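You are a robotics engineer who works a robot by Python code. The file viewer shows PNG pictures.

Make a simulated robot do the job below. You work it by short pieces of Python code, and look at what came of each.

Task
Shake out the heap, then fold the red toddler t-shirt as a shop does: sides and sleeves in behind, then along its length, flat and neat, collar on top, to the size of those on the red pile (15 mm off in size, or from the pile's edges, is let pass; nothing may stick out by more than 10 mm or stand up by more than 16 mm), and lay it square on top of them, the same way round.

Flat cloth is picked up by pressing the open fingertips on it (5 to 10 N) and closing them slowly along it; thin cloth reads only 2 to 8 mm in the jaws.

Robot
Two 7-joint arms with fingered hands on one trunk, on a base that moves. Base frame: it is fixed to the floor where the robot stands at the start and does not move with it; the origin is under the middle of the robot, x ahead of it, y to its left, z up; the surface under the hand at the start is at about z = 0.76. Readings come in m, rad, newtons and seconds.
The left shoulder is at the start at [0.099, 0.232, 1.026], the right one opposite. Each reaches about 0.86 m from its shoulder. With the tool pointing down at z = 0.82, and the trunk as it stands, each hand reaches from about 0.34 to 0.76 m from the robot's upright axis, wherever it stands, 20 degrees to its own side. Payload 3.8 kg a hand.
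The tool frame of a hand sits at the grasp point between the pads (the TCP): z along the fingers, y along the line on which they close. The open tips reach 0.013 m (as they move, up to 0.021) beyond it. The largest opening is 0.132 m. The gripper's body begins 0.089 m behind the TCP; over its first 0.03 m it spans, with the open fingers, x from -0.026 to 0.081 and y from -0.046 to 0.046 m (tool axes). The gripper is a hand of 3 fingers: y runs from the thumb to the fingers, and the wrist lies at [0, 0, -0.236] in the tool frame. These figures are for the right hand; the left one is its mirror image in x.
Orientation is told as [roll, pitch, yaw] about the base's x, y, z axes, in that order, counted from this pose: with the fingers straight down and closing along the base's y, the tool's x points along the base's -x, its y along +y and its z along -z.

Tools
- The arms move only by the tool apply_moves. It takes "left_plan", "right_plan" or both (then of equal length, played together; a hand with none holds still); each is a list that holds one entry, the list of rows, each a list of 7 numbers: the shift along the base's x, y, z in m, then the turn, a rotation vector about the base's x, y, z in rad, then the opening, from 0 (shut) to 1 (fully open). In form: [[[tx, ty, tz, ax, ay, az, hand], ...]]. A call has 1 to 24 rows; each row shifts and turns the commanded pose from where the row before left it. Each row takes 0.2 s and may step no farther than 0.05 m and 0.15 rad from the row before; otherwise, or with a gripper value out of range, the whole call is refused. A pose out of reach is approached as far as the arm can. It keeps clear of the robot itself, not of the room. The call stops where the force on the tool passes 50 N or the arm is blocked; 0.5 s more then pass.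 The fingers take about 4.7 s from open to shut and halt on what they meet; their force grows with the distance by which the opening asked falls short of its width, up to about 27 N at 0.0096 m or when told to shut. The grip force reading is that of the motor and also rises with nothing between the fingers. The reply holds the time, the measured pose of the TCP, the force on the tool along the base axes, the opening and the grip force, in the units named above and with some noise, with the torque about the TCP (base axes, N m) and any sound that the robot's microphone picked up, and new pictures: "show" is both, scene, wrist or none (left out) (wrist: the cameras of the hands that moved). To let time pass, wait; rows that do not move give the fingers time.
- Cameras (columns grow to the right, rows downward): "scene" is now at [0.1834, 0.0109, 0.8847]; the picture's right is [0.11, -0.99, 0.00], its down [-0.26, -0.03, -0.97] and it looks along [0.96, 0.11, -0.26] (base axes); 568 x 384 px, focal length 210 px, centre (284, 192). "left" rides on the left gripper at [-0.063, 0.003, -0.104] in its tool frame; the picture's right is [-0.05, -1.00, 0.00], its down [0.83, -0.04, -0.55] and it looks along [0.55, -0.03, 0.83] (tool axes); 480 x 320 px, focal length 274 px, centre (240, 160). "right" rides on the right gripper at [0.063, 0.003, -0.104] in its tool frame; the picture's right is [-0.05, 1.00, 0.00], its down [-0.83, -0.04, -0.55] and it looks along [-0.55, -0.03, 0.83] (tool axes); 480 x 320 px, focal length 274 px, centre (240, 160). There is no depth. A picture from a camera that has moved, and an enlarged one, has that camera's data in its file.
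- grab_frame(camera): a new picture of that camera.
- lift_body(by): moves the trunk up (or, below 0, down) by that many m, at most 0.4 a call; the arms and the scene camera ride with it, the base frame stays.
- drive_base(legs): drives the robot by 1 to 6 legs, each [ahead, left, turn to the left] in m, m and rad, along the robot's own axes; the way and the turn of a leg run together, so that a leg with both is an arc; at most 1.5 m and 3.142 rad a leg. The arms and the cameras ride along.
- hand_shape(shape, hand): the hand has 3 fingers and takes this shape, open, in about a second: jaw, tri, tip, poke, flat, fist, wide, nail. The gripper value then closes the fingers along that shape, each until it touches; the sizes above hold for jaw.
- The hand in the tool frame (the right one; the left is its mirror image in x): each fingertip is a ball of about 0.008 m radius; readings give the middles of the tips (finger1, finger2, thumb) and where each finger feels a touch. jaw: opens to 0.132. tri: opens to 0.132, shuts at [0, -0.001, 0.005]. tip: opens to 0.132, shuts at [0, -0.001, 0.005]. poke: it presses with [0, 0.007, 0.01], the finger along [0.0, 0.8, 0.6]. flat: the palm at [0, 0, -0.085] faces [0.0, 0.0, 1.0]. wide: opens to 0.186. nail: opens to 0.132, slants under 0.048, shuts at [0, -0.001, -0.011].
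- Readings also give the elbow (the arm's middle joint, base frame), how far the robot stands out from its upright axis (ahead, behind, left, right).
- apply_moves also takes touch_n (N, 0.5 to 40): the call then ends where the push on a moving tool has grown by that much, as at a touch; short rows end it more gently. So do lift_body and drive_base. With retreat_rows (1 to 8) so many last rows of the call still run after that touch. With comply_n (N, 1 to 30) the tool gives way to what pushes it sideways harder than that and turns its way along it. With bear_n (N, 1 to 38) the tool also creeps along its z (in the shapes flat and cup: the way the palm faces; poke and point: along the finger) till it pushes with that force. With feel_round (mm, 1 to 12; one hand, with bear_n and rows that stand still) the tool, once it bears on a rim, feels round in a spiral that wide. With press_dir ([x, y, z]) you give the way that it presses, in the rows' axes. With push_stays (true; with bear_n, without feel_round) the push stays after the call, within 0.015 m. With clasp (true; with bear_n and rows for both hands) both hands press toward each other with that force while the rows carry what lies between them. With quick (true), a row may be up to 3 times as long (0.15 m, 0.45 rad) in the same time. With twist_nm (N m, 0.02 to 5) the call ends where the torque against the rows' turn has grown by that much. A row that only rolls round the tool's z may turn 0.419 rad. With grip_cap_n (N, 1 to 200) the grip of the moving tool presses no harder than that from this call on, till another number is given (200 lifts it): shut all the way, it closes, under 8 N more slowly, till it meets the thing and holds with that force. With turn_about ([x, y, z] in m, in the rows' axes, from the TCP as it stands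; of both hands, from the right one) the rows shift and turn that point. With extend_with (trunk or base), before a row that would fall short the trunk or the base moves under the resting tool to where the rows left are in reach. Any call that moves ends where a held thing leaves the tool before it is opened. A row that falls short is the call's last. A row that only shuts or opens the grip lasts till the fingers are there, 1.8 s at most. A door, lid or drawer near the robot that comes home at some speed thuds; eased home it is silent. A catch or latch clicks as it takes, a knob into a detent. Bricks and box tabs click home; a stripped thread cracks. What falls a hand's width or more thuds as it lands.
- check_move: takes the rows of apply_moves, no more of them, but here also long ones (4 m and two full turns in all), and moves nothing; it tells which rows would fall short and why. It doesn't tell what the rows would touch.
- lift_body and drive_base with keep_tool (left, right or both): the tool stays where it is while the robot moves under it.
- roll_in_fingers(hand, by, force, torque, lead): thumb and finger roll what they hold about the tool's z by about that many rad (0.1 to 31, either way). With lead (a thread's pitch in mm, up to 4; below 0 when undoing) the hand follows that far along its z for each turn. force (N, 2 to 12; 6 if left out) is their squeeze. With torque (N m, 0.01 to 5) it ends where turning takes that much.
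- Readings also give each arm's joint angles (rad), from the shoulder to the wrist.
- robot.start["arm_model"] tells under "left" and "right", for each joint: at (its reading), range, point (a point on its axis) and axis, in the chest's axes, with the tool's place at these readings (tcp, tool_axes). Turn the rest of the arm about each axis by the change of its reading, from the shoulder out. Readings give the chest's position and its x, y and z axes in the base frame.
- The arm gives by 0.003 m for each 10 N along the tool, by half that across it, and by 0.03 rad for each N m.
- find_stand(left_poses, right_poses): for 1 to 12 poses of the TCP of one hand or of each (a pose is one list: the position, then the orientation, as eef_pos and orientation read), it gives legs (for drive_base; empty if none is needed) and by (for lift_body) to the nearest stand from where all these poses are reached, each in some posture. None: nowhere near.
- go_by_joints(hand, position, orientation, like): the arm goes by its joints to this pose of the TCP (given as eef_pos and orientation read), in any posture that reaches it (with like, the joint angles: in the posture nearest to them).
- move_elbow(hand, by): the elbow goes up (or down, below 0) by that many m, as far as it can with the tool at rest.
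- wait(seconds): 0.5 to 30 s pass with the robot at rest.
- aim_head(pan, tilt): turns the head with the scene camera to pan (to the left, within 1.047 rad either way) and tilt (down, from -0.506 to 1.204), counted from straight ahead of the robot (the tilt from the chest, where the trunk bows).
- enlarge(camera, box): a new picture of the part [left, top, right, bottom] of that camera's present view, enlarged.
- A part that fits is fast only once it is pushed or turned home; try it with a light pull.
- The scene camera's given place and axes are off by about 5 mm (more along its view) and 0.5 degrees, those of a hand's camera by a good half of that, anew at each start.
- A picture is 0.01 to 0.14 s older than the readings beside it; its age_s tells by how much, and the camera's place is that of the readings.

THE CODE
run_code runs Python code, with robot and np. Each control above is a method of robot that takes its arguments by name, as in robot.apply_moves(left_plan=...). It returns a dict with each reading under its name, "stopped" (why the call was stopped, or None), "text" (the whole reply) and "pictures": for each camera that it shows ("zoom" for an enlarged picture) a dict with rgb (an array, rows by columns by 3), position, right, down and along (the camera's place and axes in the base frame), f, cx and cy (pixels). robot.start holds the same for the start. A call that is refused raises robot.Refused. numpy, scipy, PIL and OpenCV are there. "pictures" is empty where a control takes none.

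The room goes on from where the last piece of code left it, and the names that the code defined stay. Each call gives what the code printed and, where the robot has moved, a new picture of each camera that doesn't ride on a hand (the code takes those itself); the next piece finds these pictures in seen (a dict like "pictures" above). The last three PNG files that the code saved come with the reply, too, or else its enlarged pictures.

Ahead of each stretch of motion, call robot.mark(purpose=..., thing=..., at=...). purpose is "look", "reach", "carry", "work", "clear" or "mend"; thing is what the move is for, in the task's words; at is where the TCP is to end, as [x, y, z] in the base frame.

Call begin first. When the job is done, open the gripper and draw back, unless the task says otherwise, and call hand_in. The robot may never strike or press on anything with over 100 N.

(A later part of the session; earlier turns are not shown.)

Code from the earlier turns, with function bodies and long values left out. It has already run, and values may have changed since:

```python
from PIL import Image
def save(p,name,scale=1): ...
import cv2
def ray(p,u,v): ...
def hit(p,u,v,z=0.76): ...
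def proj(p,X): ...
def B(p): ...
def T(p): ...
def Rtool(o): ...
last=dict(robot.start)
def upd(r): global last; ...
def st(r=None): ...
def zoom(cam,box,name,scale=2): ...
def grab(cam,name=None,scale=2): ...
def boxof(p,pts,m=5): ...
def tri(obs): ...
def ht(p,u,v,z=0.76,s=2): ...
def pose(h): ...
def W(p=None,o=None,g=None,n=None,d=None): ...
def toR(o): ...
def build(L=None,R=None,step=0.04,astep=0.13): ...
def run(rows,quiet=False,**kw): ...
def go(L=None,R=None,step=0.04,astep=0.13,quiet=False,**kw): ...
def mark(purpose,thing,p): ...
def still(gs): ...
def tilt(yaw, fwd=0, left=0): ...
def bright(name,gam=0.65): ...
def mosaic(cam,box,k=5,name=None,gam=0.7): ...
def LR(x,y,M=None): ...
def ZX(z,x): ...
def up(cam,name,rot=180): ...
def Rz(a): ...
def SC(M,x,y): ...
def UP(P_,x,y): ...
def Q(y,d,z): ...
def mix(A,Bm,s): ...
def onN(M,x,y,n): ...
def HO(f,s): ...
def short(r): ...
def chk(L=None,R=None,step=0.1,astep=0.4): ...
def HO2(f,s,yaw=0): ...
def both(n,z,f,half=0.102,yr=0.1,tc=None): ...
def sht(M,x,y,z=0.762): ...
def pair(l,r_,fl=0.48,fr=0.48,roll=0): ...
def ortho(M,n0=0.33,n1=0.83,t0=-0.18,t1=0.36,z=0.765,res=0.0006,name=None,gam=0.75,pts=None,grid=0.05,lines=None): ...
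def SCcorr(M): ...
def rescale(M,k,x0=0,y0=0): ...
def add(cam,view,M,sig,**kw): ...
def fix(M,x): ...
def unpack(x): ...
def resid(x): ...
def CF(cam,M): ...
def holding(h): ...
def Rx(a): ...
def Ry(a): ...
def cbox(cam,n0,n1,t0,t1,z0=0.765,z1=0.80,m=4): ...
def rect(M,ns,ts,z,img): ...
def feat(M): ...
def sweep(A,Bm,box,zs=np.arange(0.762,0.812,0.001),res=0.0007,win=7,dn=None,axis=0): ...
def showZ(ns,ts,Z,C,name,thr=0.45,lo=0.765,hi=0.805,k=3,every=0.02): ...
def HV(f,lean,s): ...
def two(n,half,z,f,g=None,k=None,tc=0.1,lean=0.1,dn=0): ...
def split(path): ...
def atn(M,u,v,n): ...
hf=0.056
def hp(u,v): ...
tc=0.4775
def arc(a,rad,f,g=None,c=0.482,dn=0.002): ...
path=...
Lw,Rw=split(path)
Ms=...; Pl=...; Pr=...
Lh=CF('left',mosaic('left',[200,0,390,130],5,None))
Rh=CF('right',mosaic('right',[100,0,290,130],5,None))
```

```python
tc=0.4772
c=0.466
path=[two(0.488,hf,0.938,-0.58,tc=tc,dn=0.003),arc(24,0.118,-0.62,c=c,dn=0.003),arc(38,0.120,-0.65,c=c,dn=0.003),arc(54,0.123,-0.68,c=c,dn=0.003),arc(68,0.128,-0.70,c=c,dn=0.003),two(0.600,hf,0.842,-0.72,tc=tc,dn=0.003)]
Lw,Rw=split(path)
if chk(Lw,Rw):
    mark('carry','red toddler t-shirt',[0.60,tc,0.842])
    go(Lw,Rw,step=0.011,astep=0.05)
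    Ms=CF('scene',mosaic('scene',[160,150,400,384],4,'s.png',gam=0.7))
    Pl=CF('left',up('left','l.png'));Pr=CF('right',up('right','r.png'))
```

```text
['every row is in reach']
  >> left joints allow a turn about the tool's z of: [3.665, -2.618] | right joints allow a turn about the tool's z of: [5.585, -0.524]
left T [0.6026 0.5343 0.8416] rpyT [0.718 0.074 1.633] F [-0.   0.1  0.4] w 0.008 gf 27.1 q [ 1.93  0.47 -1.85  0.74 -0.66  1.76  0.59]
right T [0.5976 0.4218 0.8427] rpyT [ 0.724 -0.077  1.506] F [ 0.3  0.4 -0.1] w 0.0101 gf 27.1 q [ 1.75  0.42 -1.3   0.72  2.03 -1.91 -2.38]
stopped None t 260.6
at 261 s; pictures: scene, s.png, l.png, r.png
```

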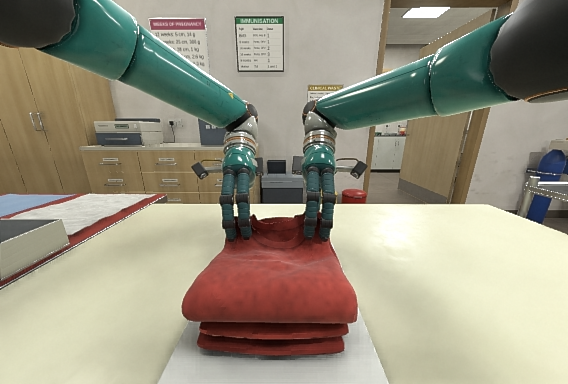

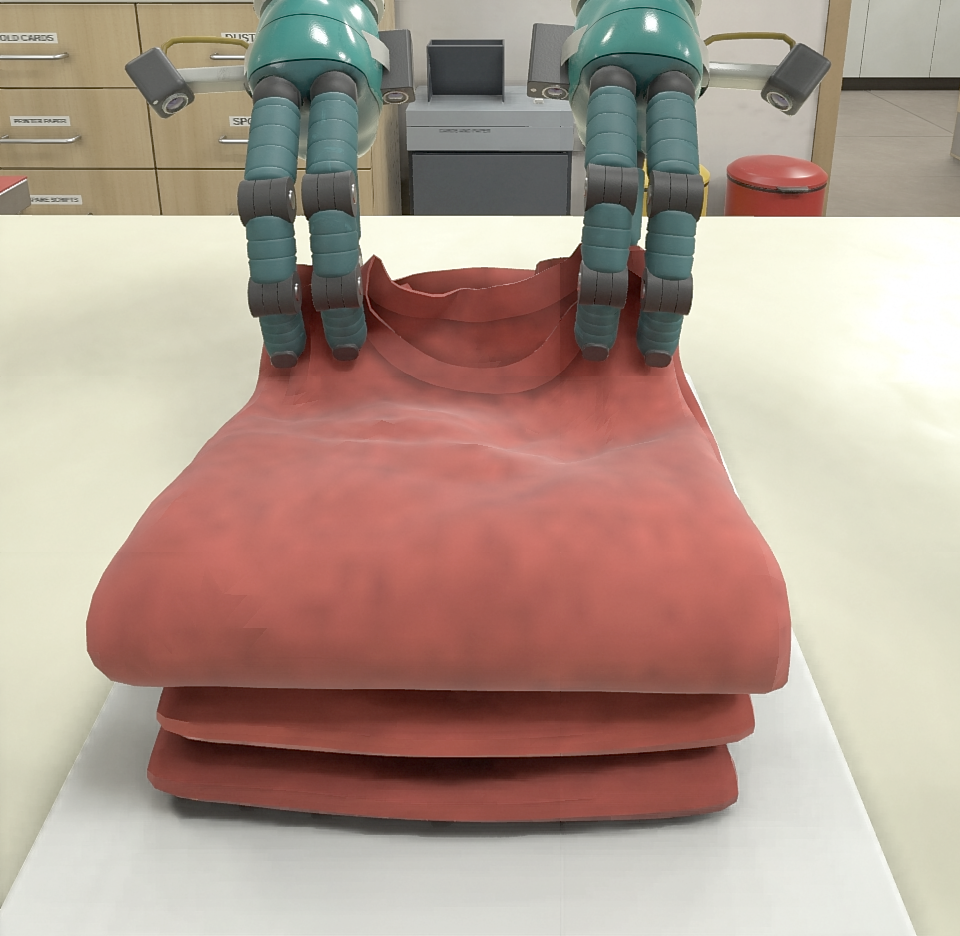

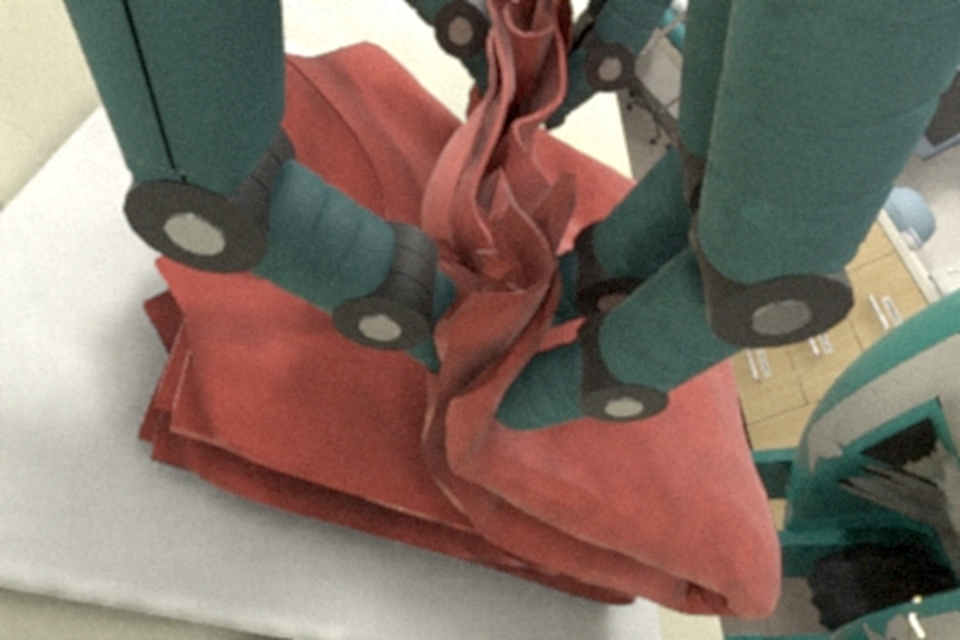

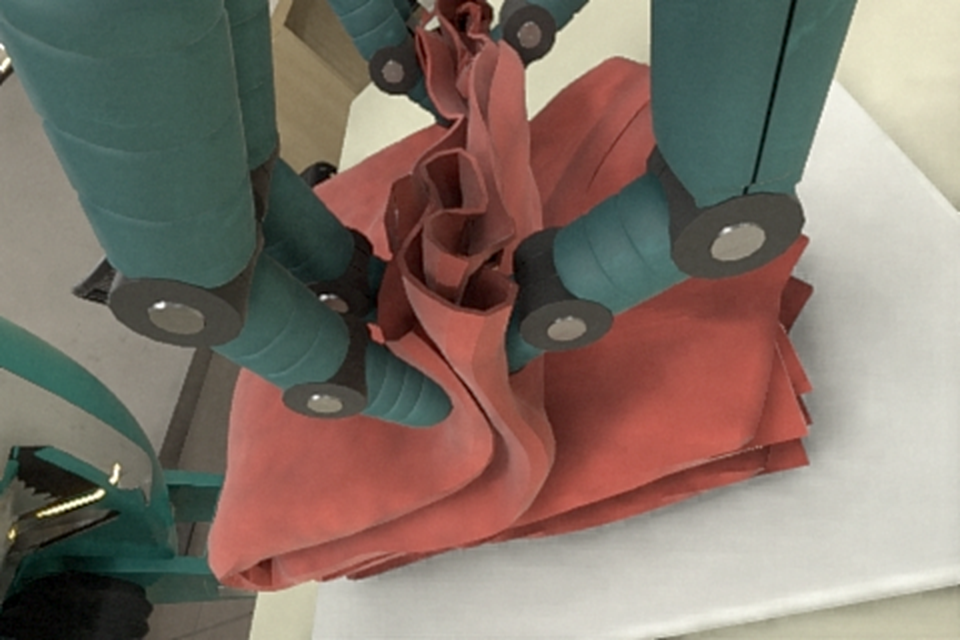

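```python
st()
print('foldL',tri([(Ms,90,655),(Pl,*hp(768,615))]))
print('foldR',tri([(Ms,788,672),(Pr,*hp(220,583))]))
print('pile foldL',tri([(Ms,157,716),(Pl,*hp(635,600))]),'R',tri([(Ms,754,732),(Pr,*hp(320,581))]))
print('pile neckL',T(hit(Pl,*hp(156,262),0.803)).round(4),'neckR',T(hit(Pr,*hp(808,240),0.808)).round(4))
print('pile shL',T(hit(Pl,*hp(171,432),0.80)).round(4),'shR',T(hit(Pr,*hp(750,445),0.808)).round(4))
Lh=CF('left',mosaic('left',[70,0,300,130],5,None))
Rh=CF('right',mosaic('right',[170,0,400,130],5,None))
Image.fromarray(np.vstack([Lh['rgb'],Rh['rgb']])).rotate(180).save('lr.png')
```

```text
left T [0.6026 0.5343 0.8416] rpyT [0.718 0.074 1.633] F [-0.   0.1  0.4] w 0.008 gf 27.1 q [ 1.93  0.47 -1.85  0.74 -0.66  1.76  0.59]
right T [0.5976 0.4218 0.8427] rpyT [ 0.724 -0.077  1.506] F [ 0.3  0.4 -0.1] w 0.0101 gf 27.1 q [ 1.75  0.42 -1.3   0.72  2.03 -1.91 -2.38]
stopped None t 260.6
foldL (array([0.4666, 0.5652, 0.8301]), array([0.0005, 0.0005]))
foldR (array([0.4686, 0.3976, 0.8245]), array([0.001, 0.001]))
pile foldL (array([0.4824, 0.5593, 0.7924]), array([0.0001, 0.0001])) R (array([0.4788, 0.4006, 0.7932]), array([0.0014, 0.0014]))
pile neckL [0.661  0.5246 0.803 ] neckR [0.6627 0.4296 0.808 ]
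pile shL [0.6437 0.5582 0.8   ] shR [0.6368 0.3921 0.808 ]
at 261 s; pictures: lr.png
```

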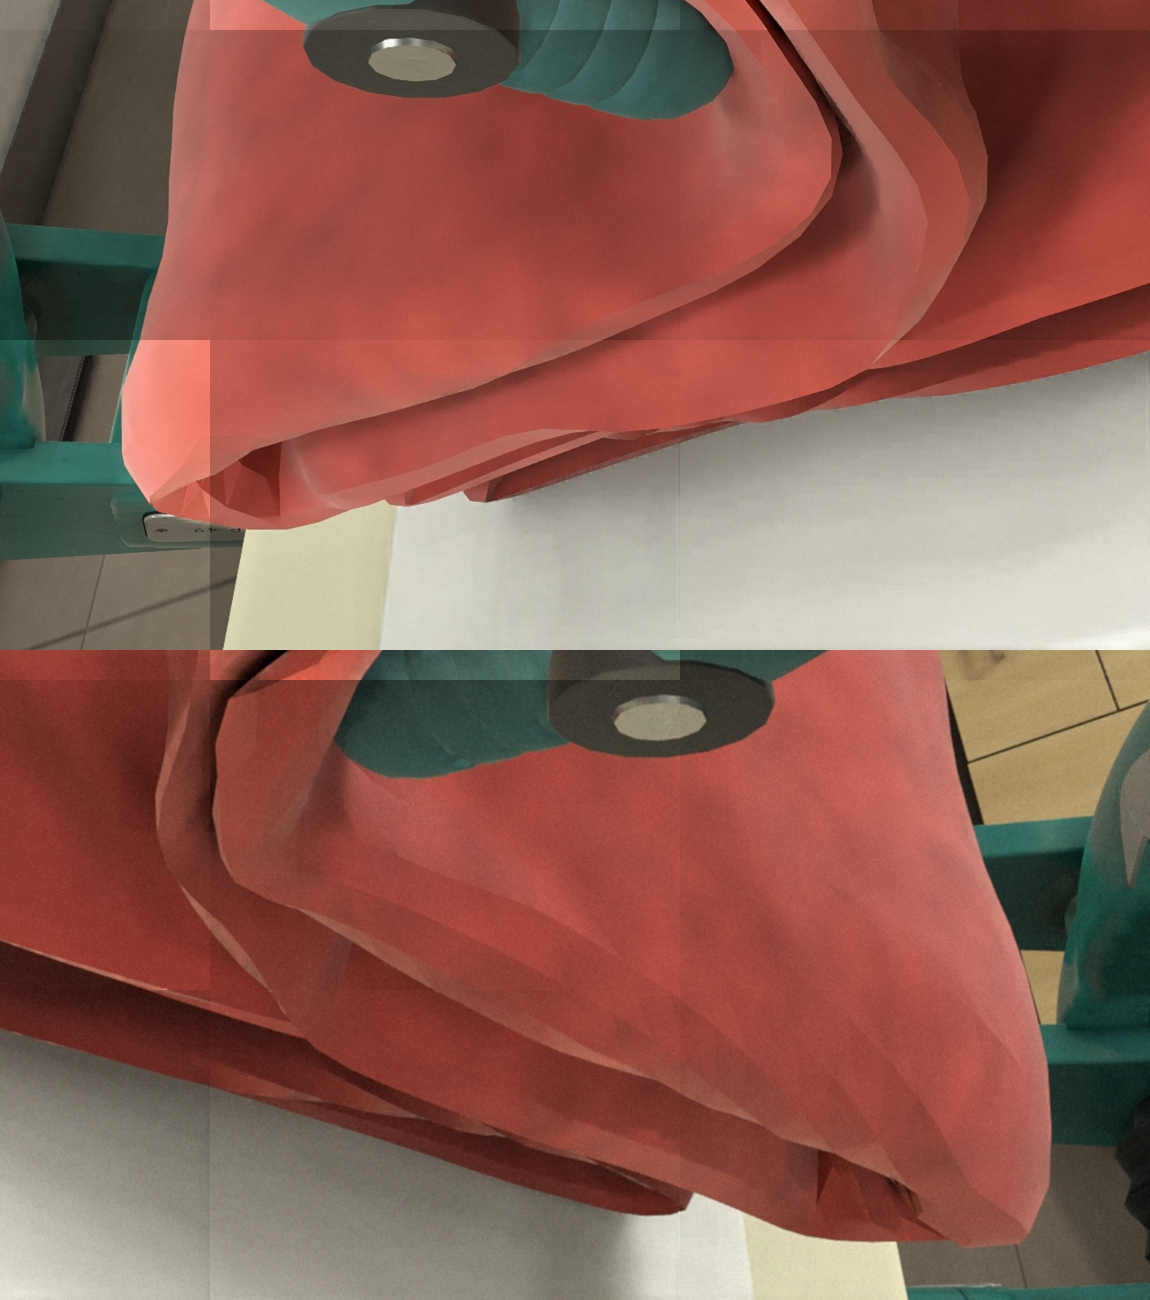

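```python
Lw,Rw=split([two(0.611,hf,0.8405,-0.69,tc=tc,dn=0.003)])
if chk(Lw,Rw):
    mark('carry','red toddler t-shirt',[0.611,tc,0.8405])
    go(Lw,Rw,step=0.004,astep=0.05)
    Ms=CF('scene',mosaic('scene',[160,150,400,384],4,'s.png',gam=0.7))
    Pl=CF('left',up('left','l.png'));Pr=CF('right',up('right','r.png'))
```

```text
['every row is in reach']
  >> left joints allow a turn about the tool's z of: [3.665, -2.618] | right joints allow a turn about the tool's z of: [5.585, -0.524]
left T [0.614  0.5328 0.8406] rpyT [0.698 0.075 1.634] F [0.1 0.2 0.2] w 0.008 gf 26.9 q [ 1.92  0.43 -1.85  0.65 -0.67  1.79  0.55]
right T [0.6081 0.4205 0.8405] rpyT [ 0.696 -0.073  1.508] F [ 0.4  0.3 -0.5] w 0.0101 gf 27.1 q [ 1.77  0.4  -1.3   0.66  2.   -1.91 -2.41]
stopped None t 261.7
at 267 s; pictures: scene, s.png, l.png, r.png
```

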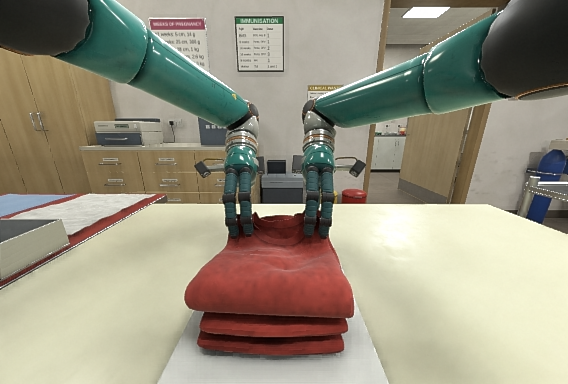

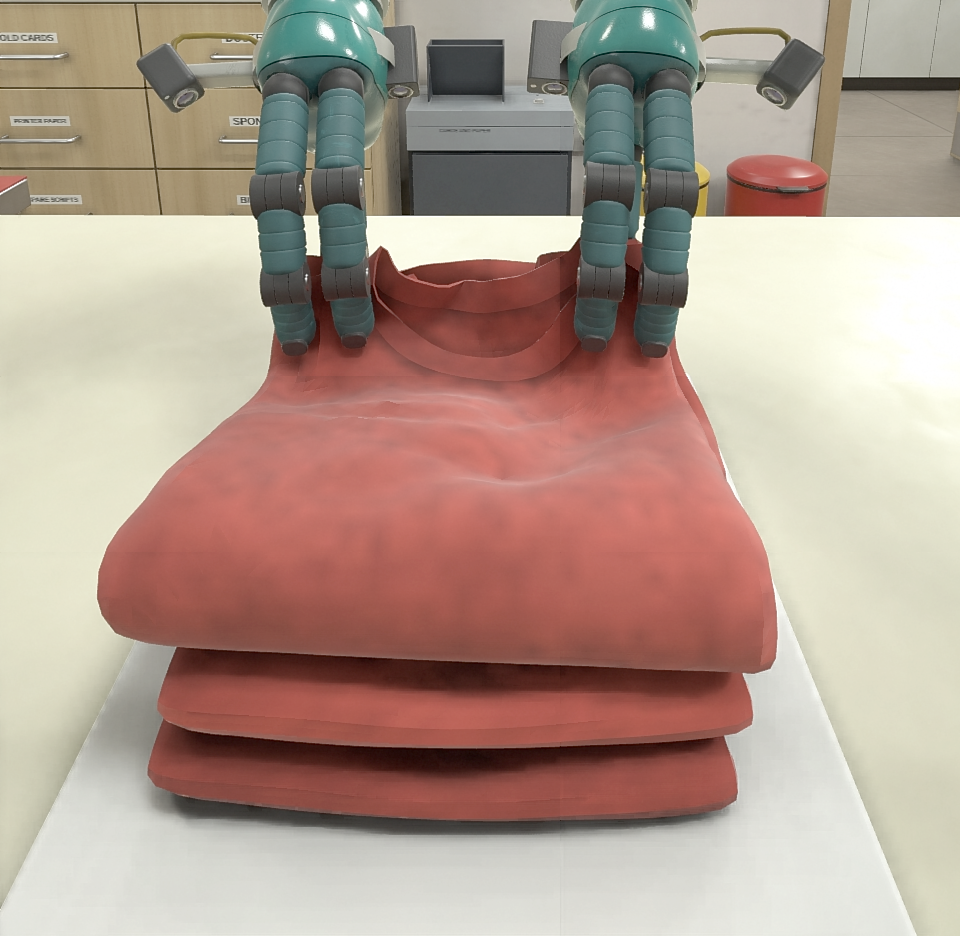

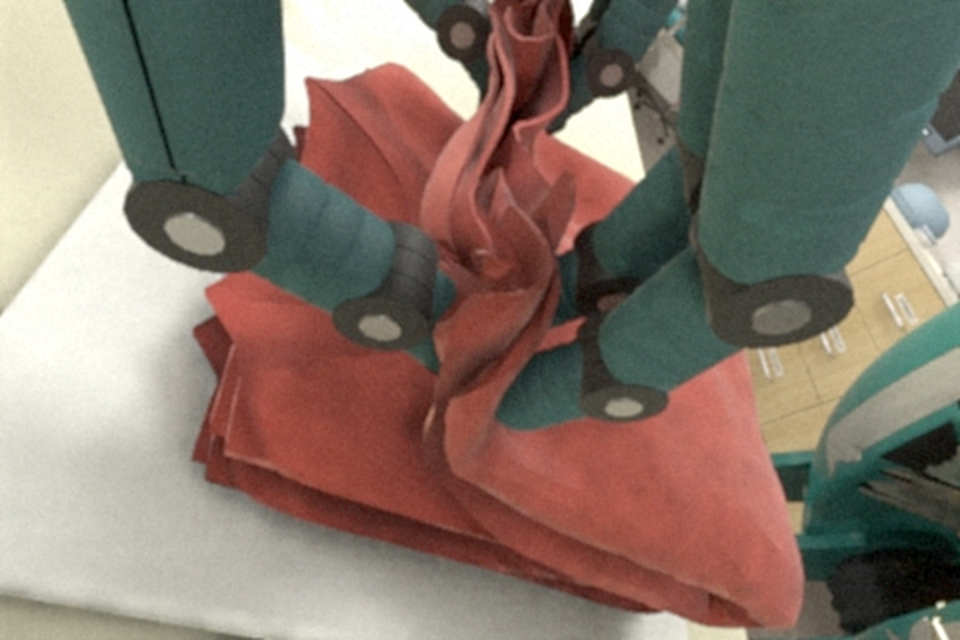

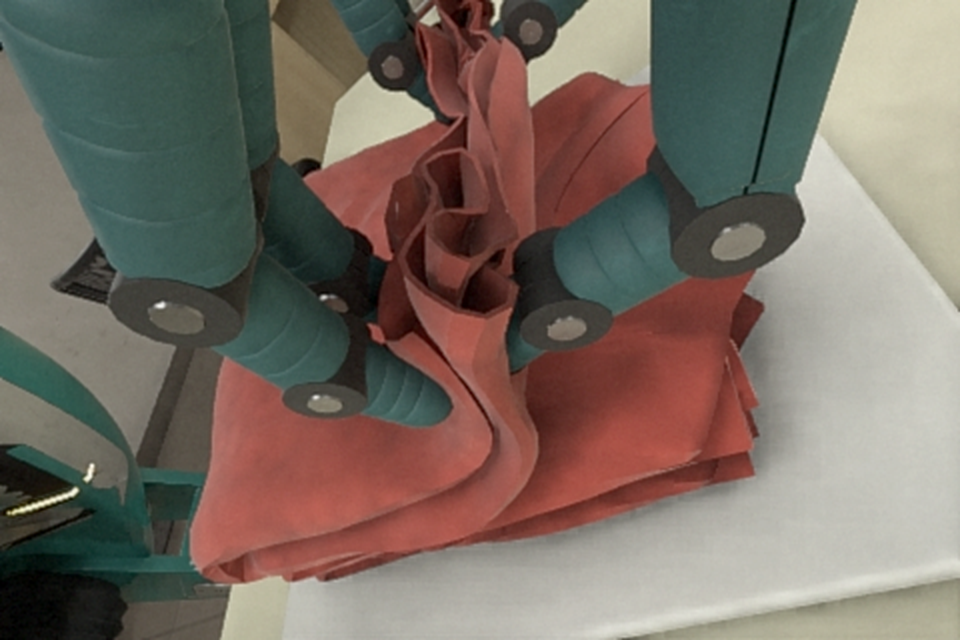

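```python
print('foldL',tri([(Ms,100,605),(Pl,*hp(788,627))]))
print('foldR',tri([(Ms,775,655),(Pr,*hp(201,574))]))
print('pile foldL',tri([(Ms,158,710),(Pl,*hp(660,611))]),'R',tri([(Ms,752,720),(Pr,*hp(286,580))]))
print('pile neckL',T(hit(Pl,*hp(205,293),0.803)).round(4),'neckR',T(hit(Pl,*hp(305,78),0.808)).round(4))
print('pile shL',T(hit(Pl,*hp(224,456),0.80)).round(4),'shR',T(hit(Pr,*hp(700,455),0.808)).round(4))
print([ (n,atn(Ms,716,440,n).round(4)) for n in(0.54,0.56,0.58)])
```

```text
foldL (array([0.4795, 0.5683, 0.8323]), array([0.0003, 0.0003]))
foldR (array([0.4742, 0.3995, 0.8237]), array([0.0015, 0.0015]))
pile foldL (array([0.4846, 0.5601, 0.7917]), array([0.0001, 0.0001])) R (array([0.4804, 0.4009, 0.7953]), array([0.0014, 0.0014]))
pile neckL [0.6619 0.5257 0.803 ] neckR [0.6638 0.4369 0.808 ]
pile shL [0.6449 0.5588 0.8   ] shR [0.6389 0.3923 0.808 ]
[(0.54, array([0.54  , 0.3979, 0.8396])), (0.56, array([0.56  , 0.3922, 0.8257])), (0.58, array([0.58  , 0.3864, 0.8118]))]
at 267 s; pictures: none, as the robot has not moved
```

```python
tc=0.4795
rel=[two(0.611,hf,0.8405,-0.69,0,tc=tc,dn=0.003,k=1),two(0.612,hf,0.844,-0.69,0.27,tc=tc,dn=0.003,k=6),two(0.645,hf,0.842,-0.59,0.27,tc=tc,dn=0.002),two(0.672,hf,0.842,-0.47,0.27,tc=tc,dn=0.001),two(0.697,hf,0.85,-0.34,0.27,tc=tc),two(0.70,hf,0.885,-0.2,0.27,tc=tc)]
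Lw,Rw=split(rel)
if chk(Lw,Rw):
    mark('clear','red toddler t-shirt',[0.70,tc,0.885])
    go(Lw,Rw,step=0.009,astep=0.05)
    Ms=CF('scene',mosaic('scene',[160,150,400,384],4,'s.png',gam=0.7))
    Pl=CF('left',up('left','l.png'));Pr=CF('right',up('right','r.png'))
```

```text
['every row is in reach']
  >> left joints allow a turn about the tool's z of: [3.665, -2.618] | right joints allow a turn about the tool's z of: [5.585, -0.524]
left T [0.7007 0.5351 0.8846] rpyT [0.197 0.098 1.588] F [0.4 0.5 0.2] w 0.0357 gf 0.0 q [ 2.14  0.59 -1.93  0.94 -0.82  1.37  0.61]
right T [0.6998 0.4245 0.8848] rpyT [ 0.2   -0.103  1.551] F [ 0.4 -0.  -0.4] w 0.0363 gf 0.0 q [ 1.92  0.54 -1.36  0.88  1.84 -1.6  -2.38]
stopped None t 276.9
at 277 s; pictures: scene, s.png, l.png, r.png
```

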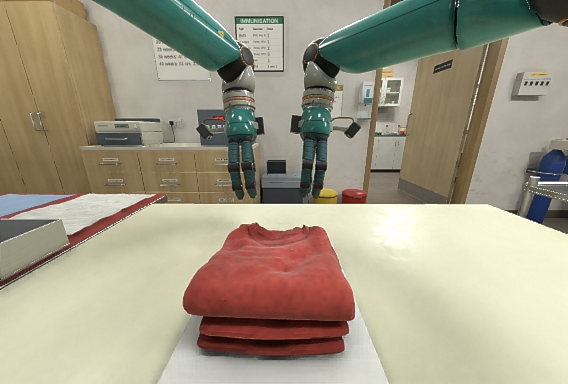

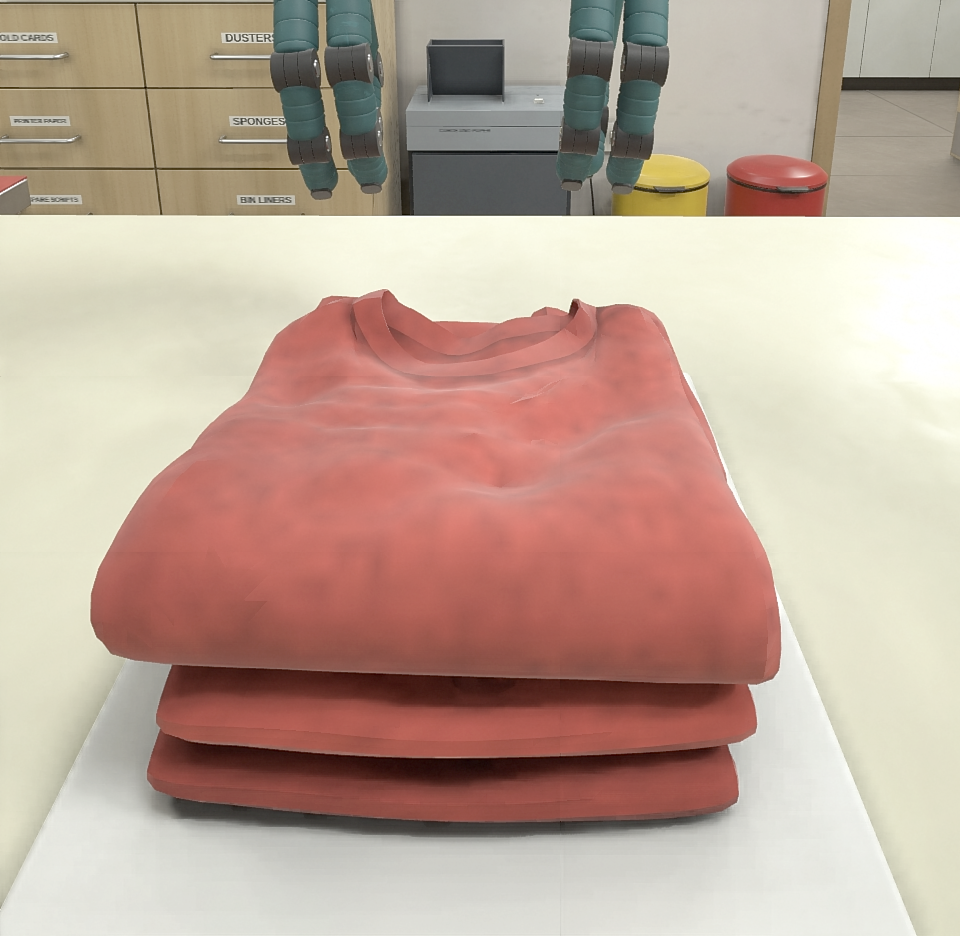

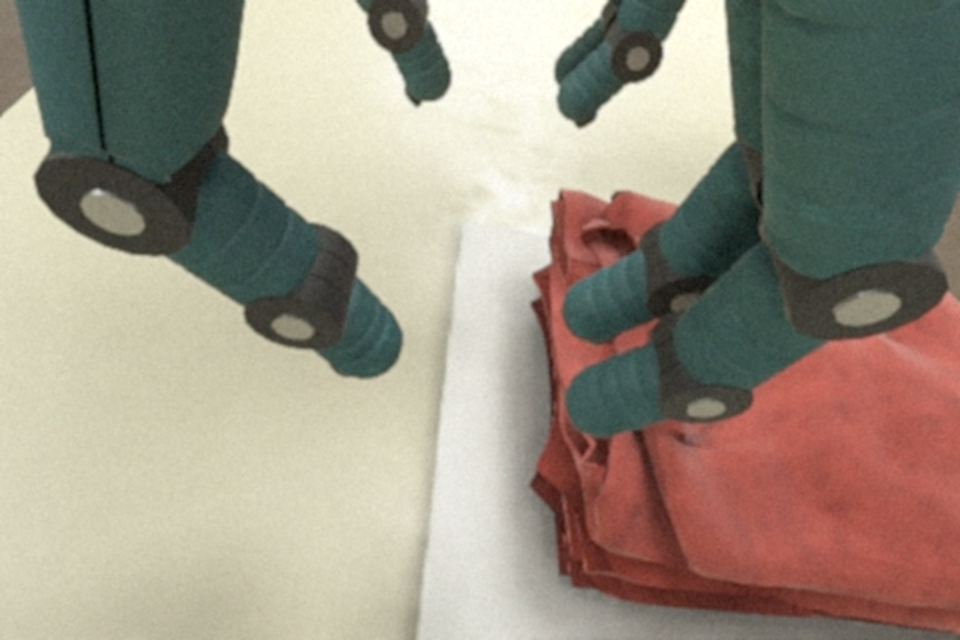

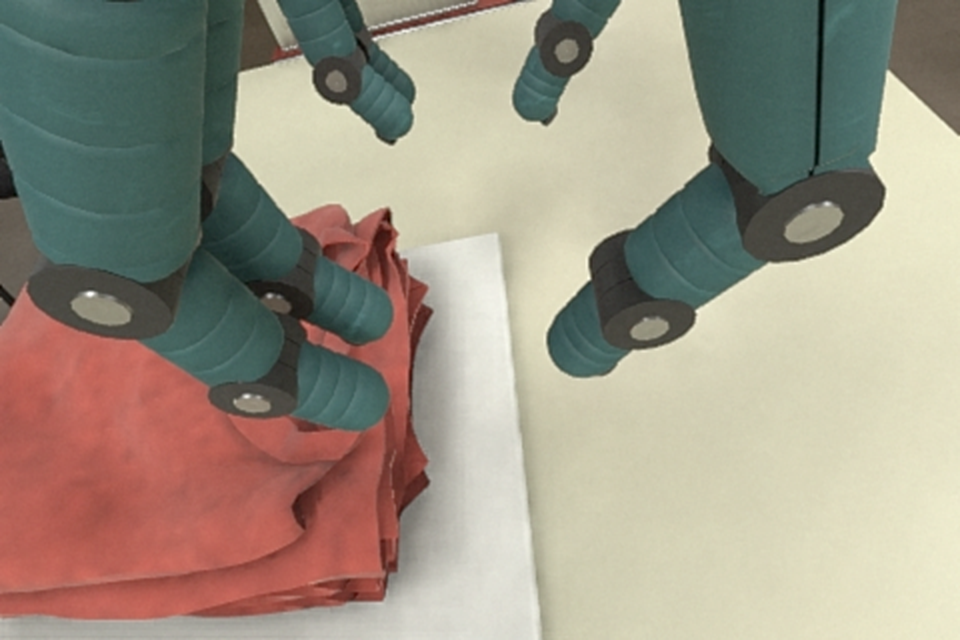

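```python
Lh0=CF('left',mosaic('left',[60,0,240,240],4,None));Rh0=CF('right',mosaic('right',[240,0,420,240],4,None));Ms0=Ms
tc=0.481
Lw,Rw=split([two(0.66,0.06,0.92,-0.1,0.0,tc=tc),two(0.575,0.066,0.93,0.0,0.0,tc=tc,lean=0.05)])
if chk(Lw,Rw):
    mark('reach','red toddler t-shirt',[0.575,tc,0.93])
    go(Lw,Rw,step=0.02,astep=0.06)
    Ms=CF('scene',mosaic('scene',[170,205,380,365],6,'s.png',gam=0.8))
    Lh=CF('left',mosaic('left',[60,0,420,240],3,None));Rh=CF('right',mosaic('right',[60,0,420,240],3,None))
    Image.fromarray(Lh['rgb']).save('l.png');Image.fromarray(Rh['rgb']).save('r.png')
```

```text
['every row is in reach']
  >> left joints allow a turn about the tool's z of: [4.189, -2.269] | right joints allow a turn about the tool's z of: [4.887, -1.222]
left T [0.5739 0.5472 0.9297] rpyT [0.005 0.056 1.574] F [0.1 0.3 0.2] w 0.0 gf 14.9 q [ 2.48  0.92 -2.06  1.87 -1.04  1.01  1.13]
right T [0.5752 0.4146 0.9303] rpyT [-0.003 -0.045  1.569] F [ 0.5 -0.1 -0.6] w 0.0 gf 14.7 q [ 2.    0.89 -1.38  1.82  1.74 -1.46 -1.77]
stopped None t 279.0
at 279 s; pictures: scene, s.png, l.png, r.png
```

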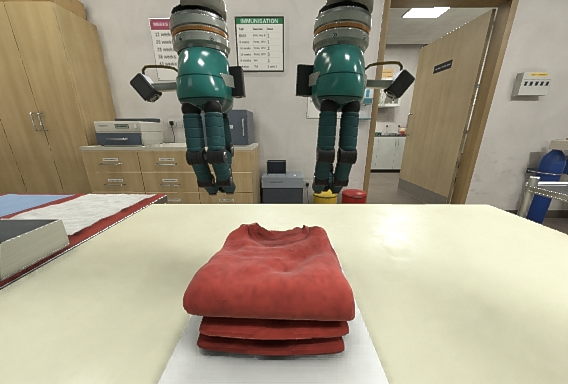

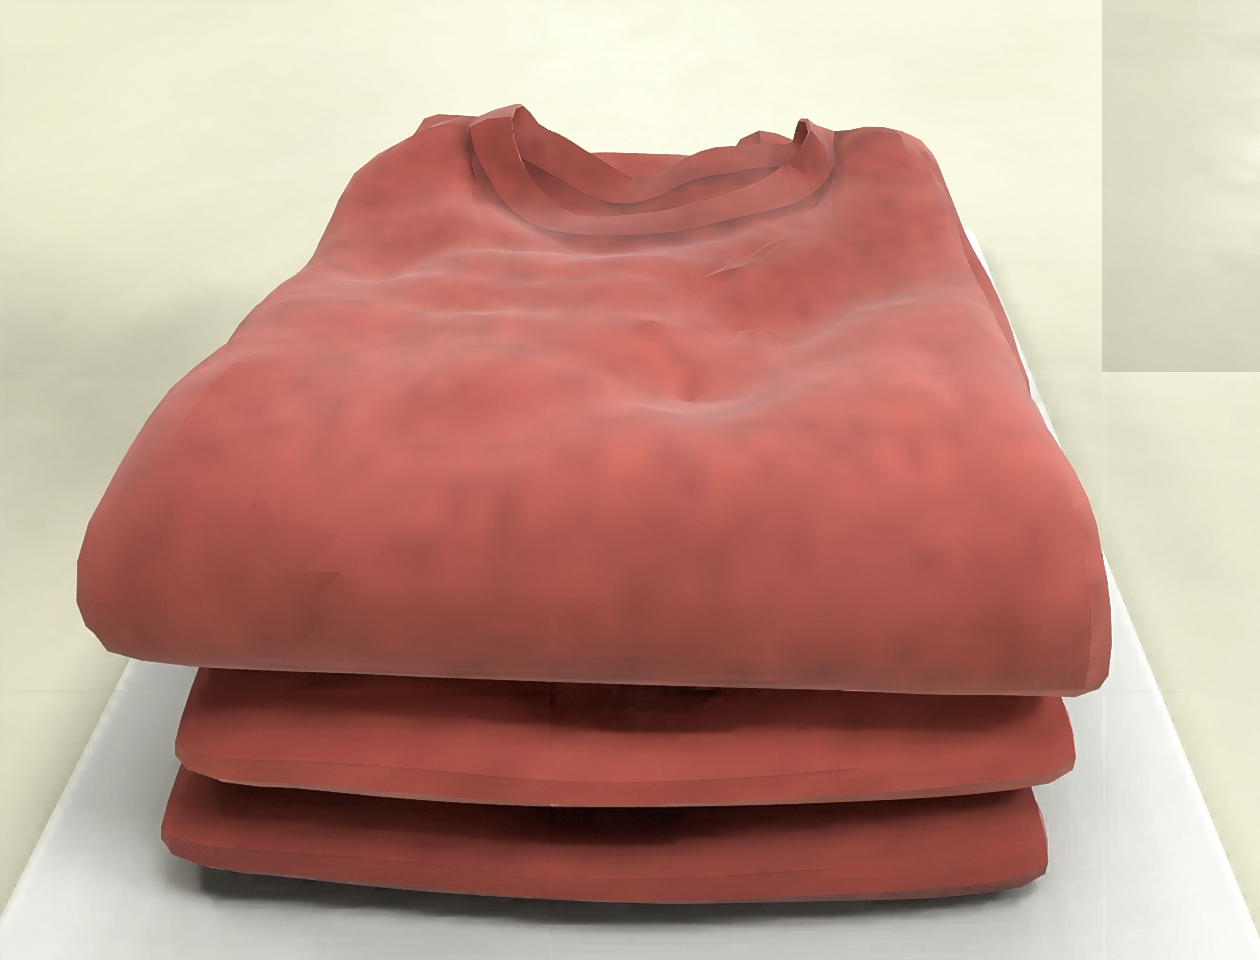

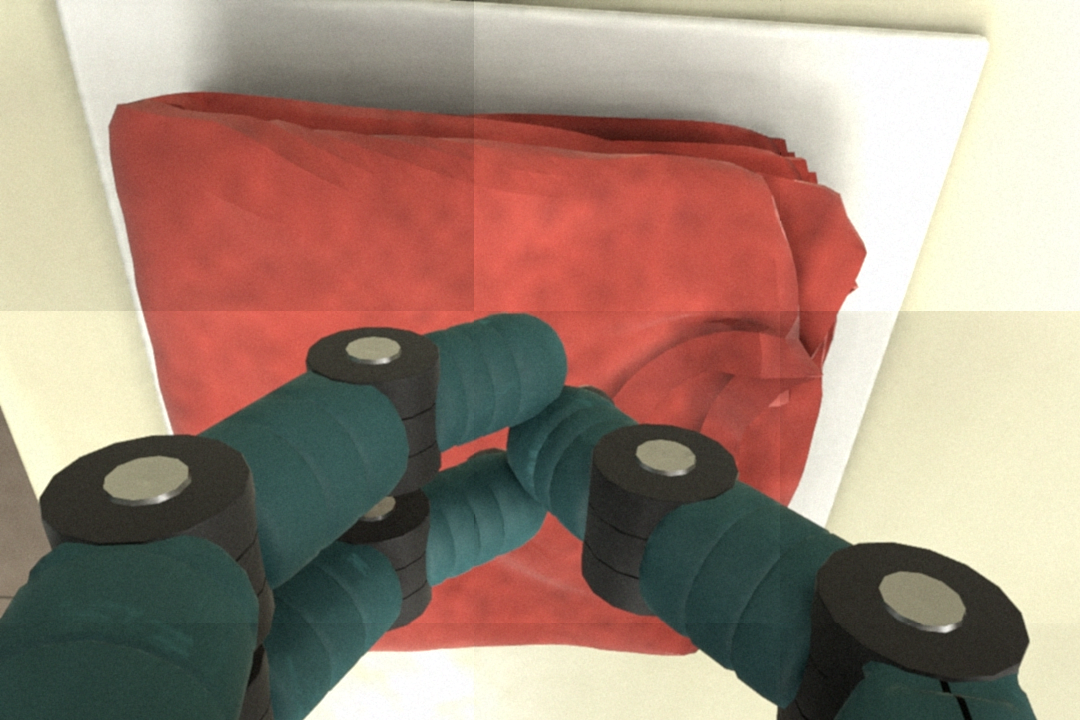

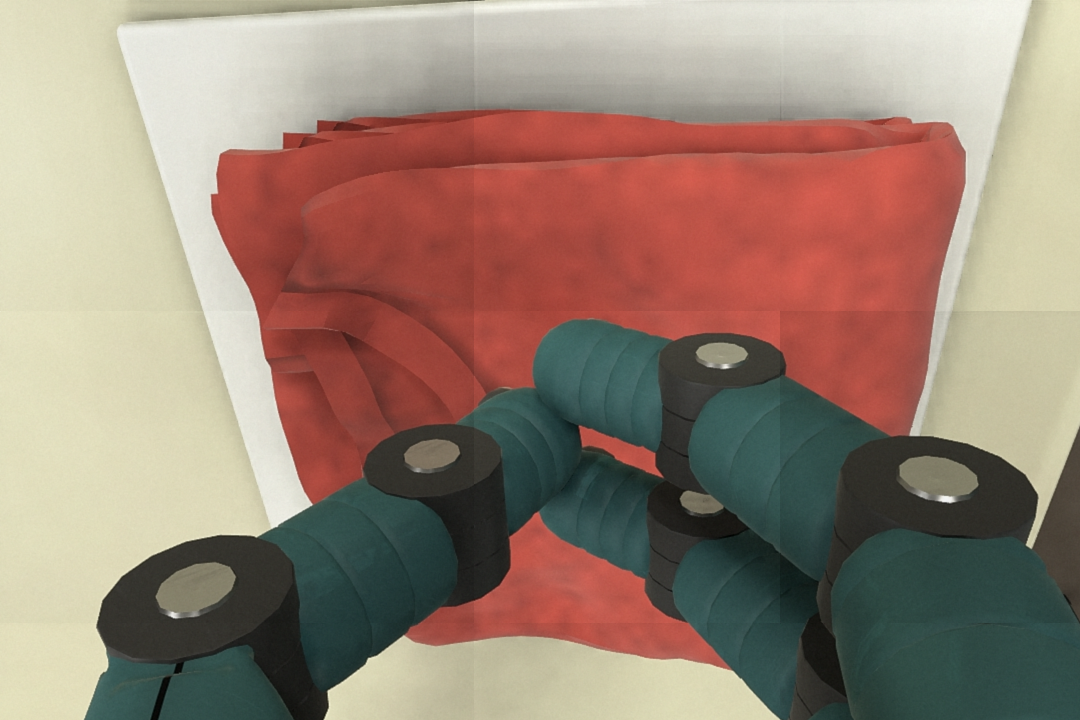

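```python
print('neckL',tri([(Ms,519,104),(Lh,821,376)]))
print('neckR',tri([(Ms,803,119),(Rh,262,328)]))
print('hemL',tri([(Ms,440,114),(Lh,866,253)]))
print('foldL',tri([(Ms,80,605),(Lh,116,107)]))
print('foldR',tri([(Ms,1108,672),(Rh,952,127)]))
print('shL',tri([(Ms,358,170),(Lh,760,174)]))
print('shR',tri([(Ms,905,132),(Rh,305,207)]))
print('hemR',T(hit(Rh,219,152,0.825)).round(4))
def sweep(Ms_,n0,n1,t0,t1,zs,res=0.001,win=15,masks=None):
    sc=[]
    for z in zs:
        ims=[];val=[]
        for M in Ms_:
            im=ortho(M,n0,n1,t0,t1,z,res,grid=None,gam=1).astype(np.float32)
            red=((im[...,0]>im[...,1]*1.35)&(im[...,0]>50)).astype(np.float32)
            g=np.log(im[...,0]+5);g=cv2.GaussianBlur(g,(0,0),1.0)
            bg=cv2.GaussianBlur(g*red,(0,0),5)/(cv2.GaussianBlur(red,(0,0),5)+1e-6)
            red=cv2.erode(red,np.ones((3,3)))
            ims.append((g-bg)*red);val.append(red)
        S=0;Wt=0
        for i in range(len(ims)):
            for j in range(i+1,len(ims)):
                m=val[i]*val[j];f=lambda a:cv2.GaussianBlur(a*m,(0,0),win/2)
                w=f(np.ones_like(m));c=f(ims[i]*ims[j])/np.sqrt(f(ims[i]**2)*f(ims[j]**2)+1e-12)
                w=np.clip((w-0.3)/0.5,0,1)
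                S=S+c*w;Wt=Wt+w
        sc.append(S/(Wt+0.3))
    sc=np.array(sc);return zs[sc.argmax(0)],sc.max(0)
zs=np.arange(0.81,0.865,0.001)
H_,C_=sweep([Ms,Lh,Rh,Lh0,Rh0],0.46,0.67,0.385,0.575,zs)
print('      ',' '.join('%5.3f'%t for t in np.arange(0.56,0.395,-0.015)))
for n in np.arange(0.65,0.47,-0.015):
    print('%.3f '%n,' '.join(('%5d'%round((H_[int((0.67-n)/0.001),int((0.575-t)/0.001)]-0.8)*1000) if C_[int((0.67-n)/0.001),int((0.575-t)/0.001)]>0.3 else '    .') for t in np.arange(0.56,0.395,-0.015)))
a=ortho(Ms,0.44,0.70,0.36,0.60,z=0.835,res=0.0005,grid=0.02);b=ortho(Lh,0.44,0.70,0.36,0.60,z=0.83,res=0.0005,grid=0.02);c=ortho(Rh,0.44,0.70,0.36,0.60,z=0.83,res=0.0005,grid=0.02)
Image.fromarray(np.hstack([b,a,c])).save('o.png')
```

```text
neckL (array([0.6444, 0.5167, 0.8437]), array([0.0008, 0.0008]))
neckR (array([0.6493, 0.4346, 0.8366]), array([0.0007, 0.0007]))
hemL (array([0.6515, 0.5438, 0.8353]), array([0.0017, 0.0017]))
foldL (array([0.4749, 0.568 , 0.8313]), array([0.0003, 0.0003]))
foldR (array([0.476 , 0.3978, 0.8185]), array([0.0017, 0.0017]))
shL (array([0.6223, 0.5607, 0.8326]), array([0.0012, 0.0012]))
shR (array([0.6314, 0.4055, 0.84  ]), array([0.0014, 0.0014]))
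hemR [0.653  0.3947 0.825 ]
       0.560 0.545 0.530 0.515 0.500 0.485 0.470 0.455 0.440 0.425 0.410 0.395
0.650      .     .     .     .     .     .     .     .     .     .     .     .
0.635      .     .     .     .     .     .    30    31     .     .     .     .
0.620     34     .    40    42    23    23    29    30    31    31     .     .
0.605     36    32    31    30    29     .     .    33    30    30    37    15
0.590      .    31    32    31    30     .     .    33     .     .     .    32
0.575      .    31     .     .    30     .     .    48     .     .    33    17
0.560      .     .    17    50     .     .     .     .     .     .     .     .
0.545      .     .     .     .     .    19     .     .     .     .     .     .
0.530      .    45    10    11     .     .     .     .     .    43    44     .
0.515     42    49    49    11     .     .     .     .     .    45    45     .
0.500     22    50    48    48    13     .     .    45    45    45    43     .
0.485      .     .     .     .     .     .     .    46     .     .     .     .
0.470      .    10    21    21    21     .     .     .    14    15     .     .
at 279 s; pictures: o.png
```

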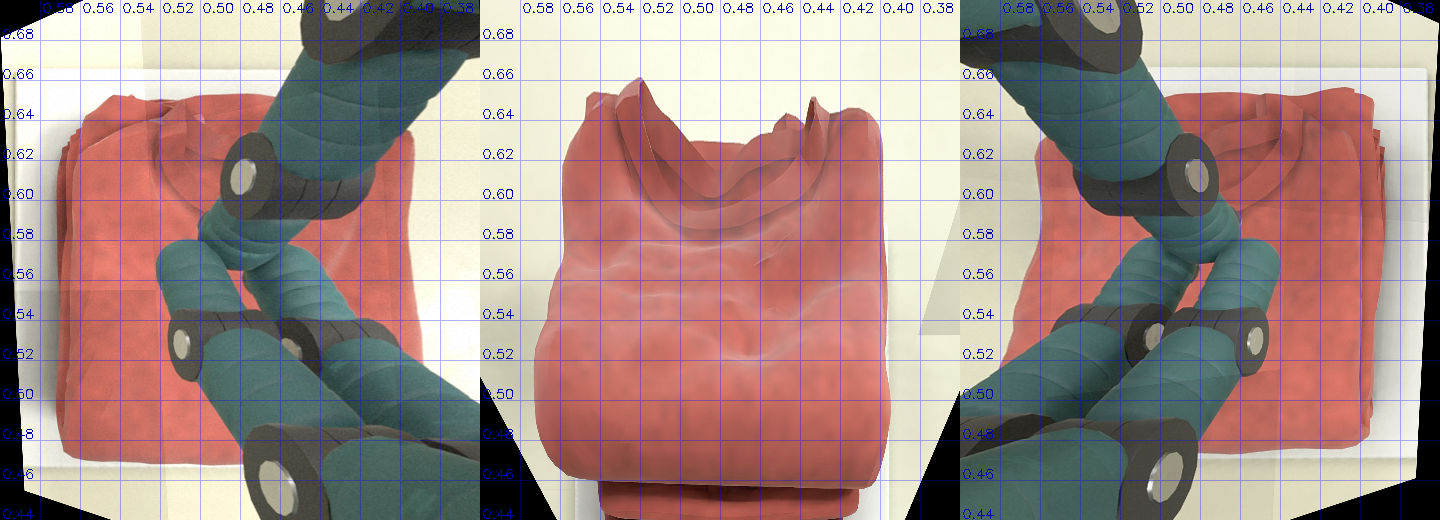

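```python
def PW(pl,pr,z,lean=0.03,f=0.0,k=None):
    zl,zr=(z,z) if np.isscalar(z) else z
    return W([pl[0],pl[1],zl],HV(f,lean,-1),0,n=k),W([pr[0],pr[1],zr],HV(f,lean,1),0,n=k)
def pat(pl,pr,F=12,zup=0.872,zdn=0.83,rows=8,lean=0.03,f=0.0,lift=True):
    Lw,Rw=split([PW(pl,pr,zup,lean,f),PW(pl,pr,zdn,lean,f,k=3)])
    if not chk(Lw,Rw): return False
    mark('work','red toddler t-shirt',[pl[0],pl[1],0.812])
    go(Lw,Rw,step=0.025,astep=0.1,quiet=True)
    r=run({'left':still([0]*rows),'right':still([0]*rows)},quiet=True,bear_n=F)
    for h in('left','right'): print(h,pose(h)[0].round(4),T(last[h+'_contact_force']).round(1))
    if lift: unpat(zup)
    return True
def unpat(z=0.872):
    go(W([None,None,z],g=0),W([None,None,z],g=0),step=0.02,quiet=True)
pat((0.494,0.547),(0.495,0.418),lift=False)
Ms=CF('scene',mosaic('scene',[170,205,380,365],6,'s0.png',gam=0.8))
unpat(0.875)
Ms=CF('scene',mosaic('scene',[170,205,380,365],6,'s.png',gam=0.8))
```

```text
['every row is in reach']
  >> left joints allow a turn about the tool's z of: [4.538, -1.745] | right joints allow a turn about the tool's z of: [4.538, -1.396]
  >> left joints allow a turn about the tool's z of: [4.538, -1.571] | right joints allow a turn about the tool's z of: [4.538, -1.396]
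left [0.4944 0.5466 0.808 ] [ 0.1 -0.2  3.8]
right [0.4946 0.4196 0.8049] [0.2 0.4 5.6]
  >> left joints allow a turn about the tool's z of: [4.538, -1.92] | right joints allow a turn about the tool's z of: [4.538, -1.396]
at 286 s; pictures: scene, s0.png, s.png
```

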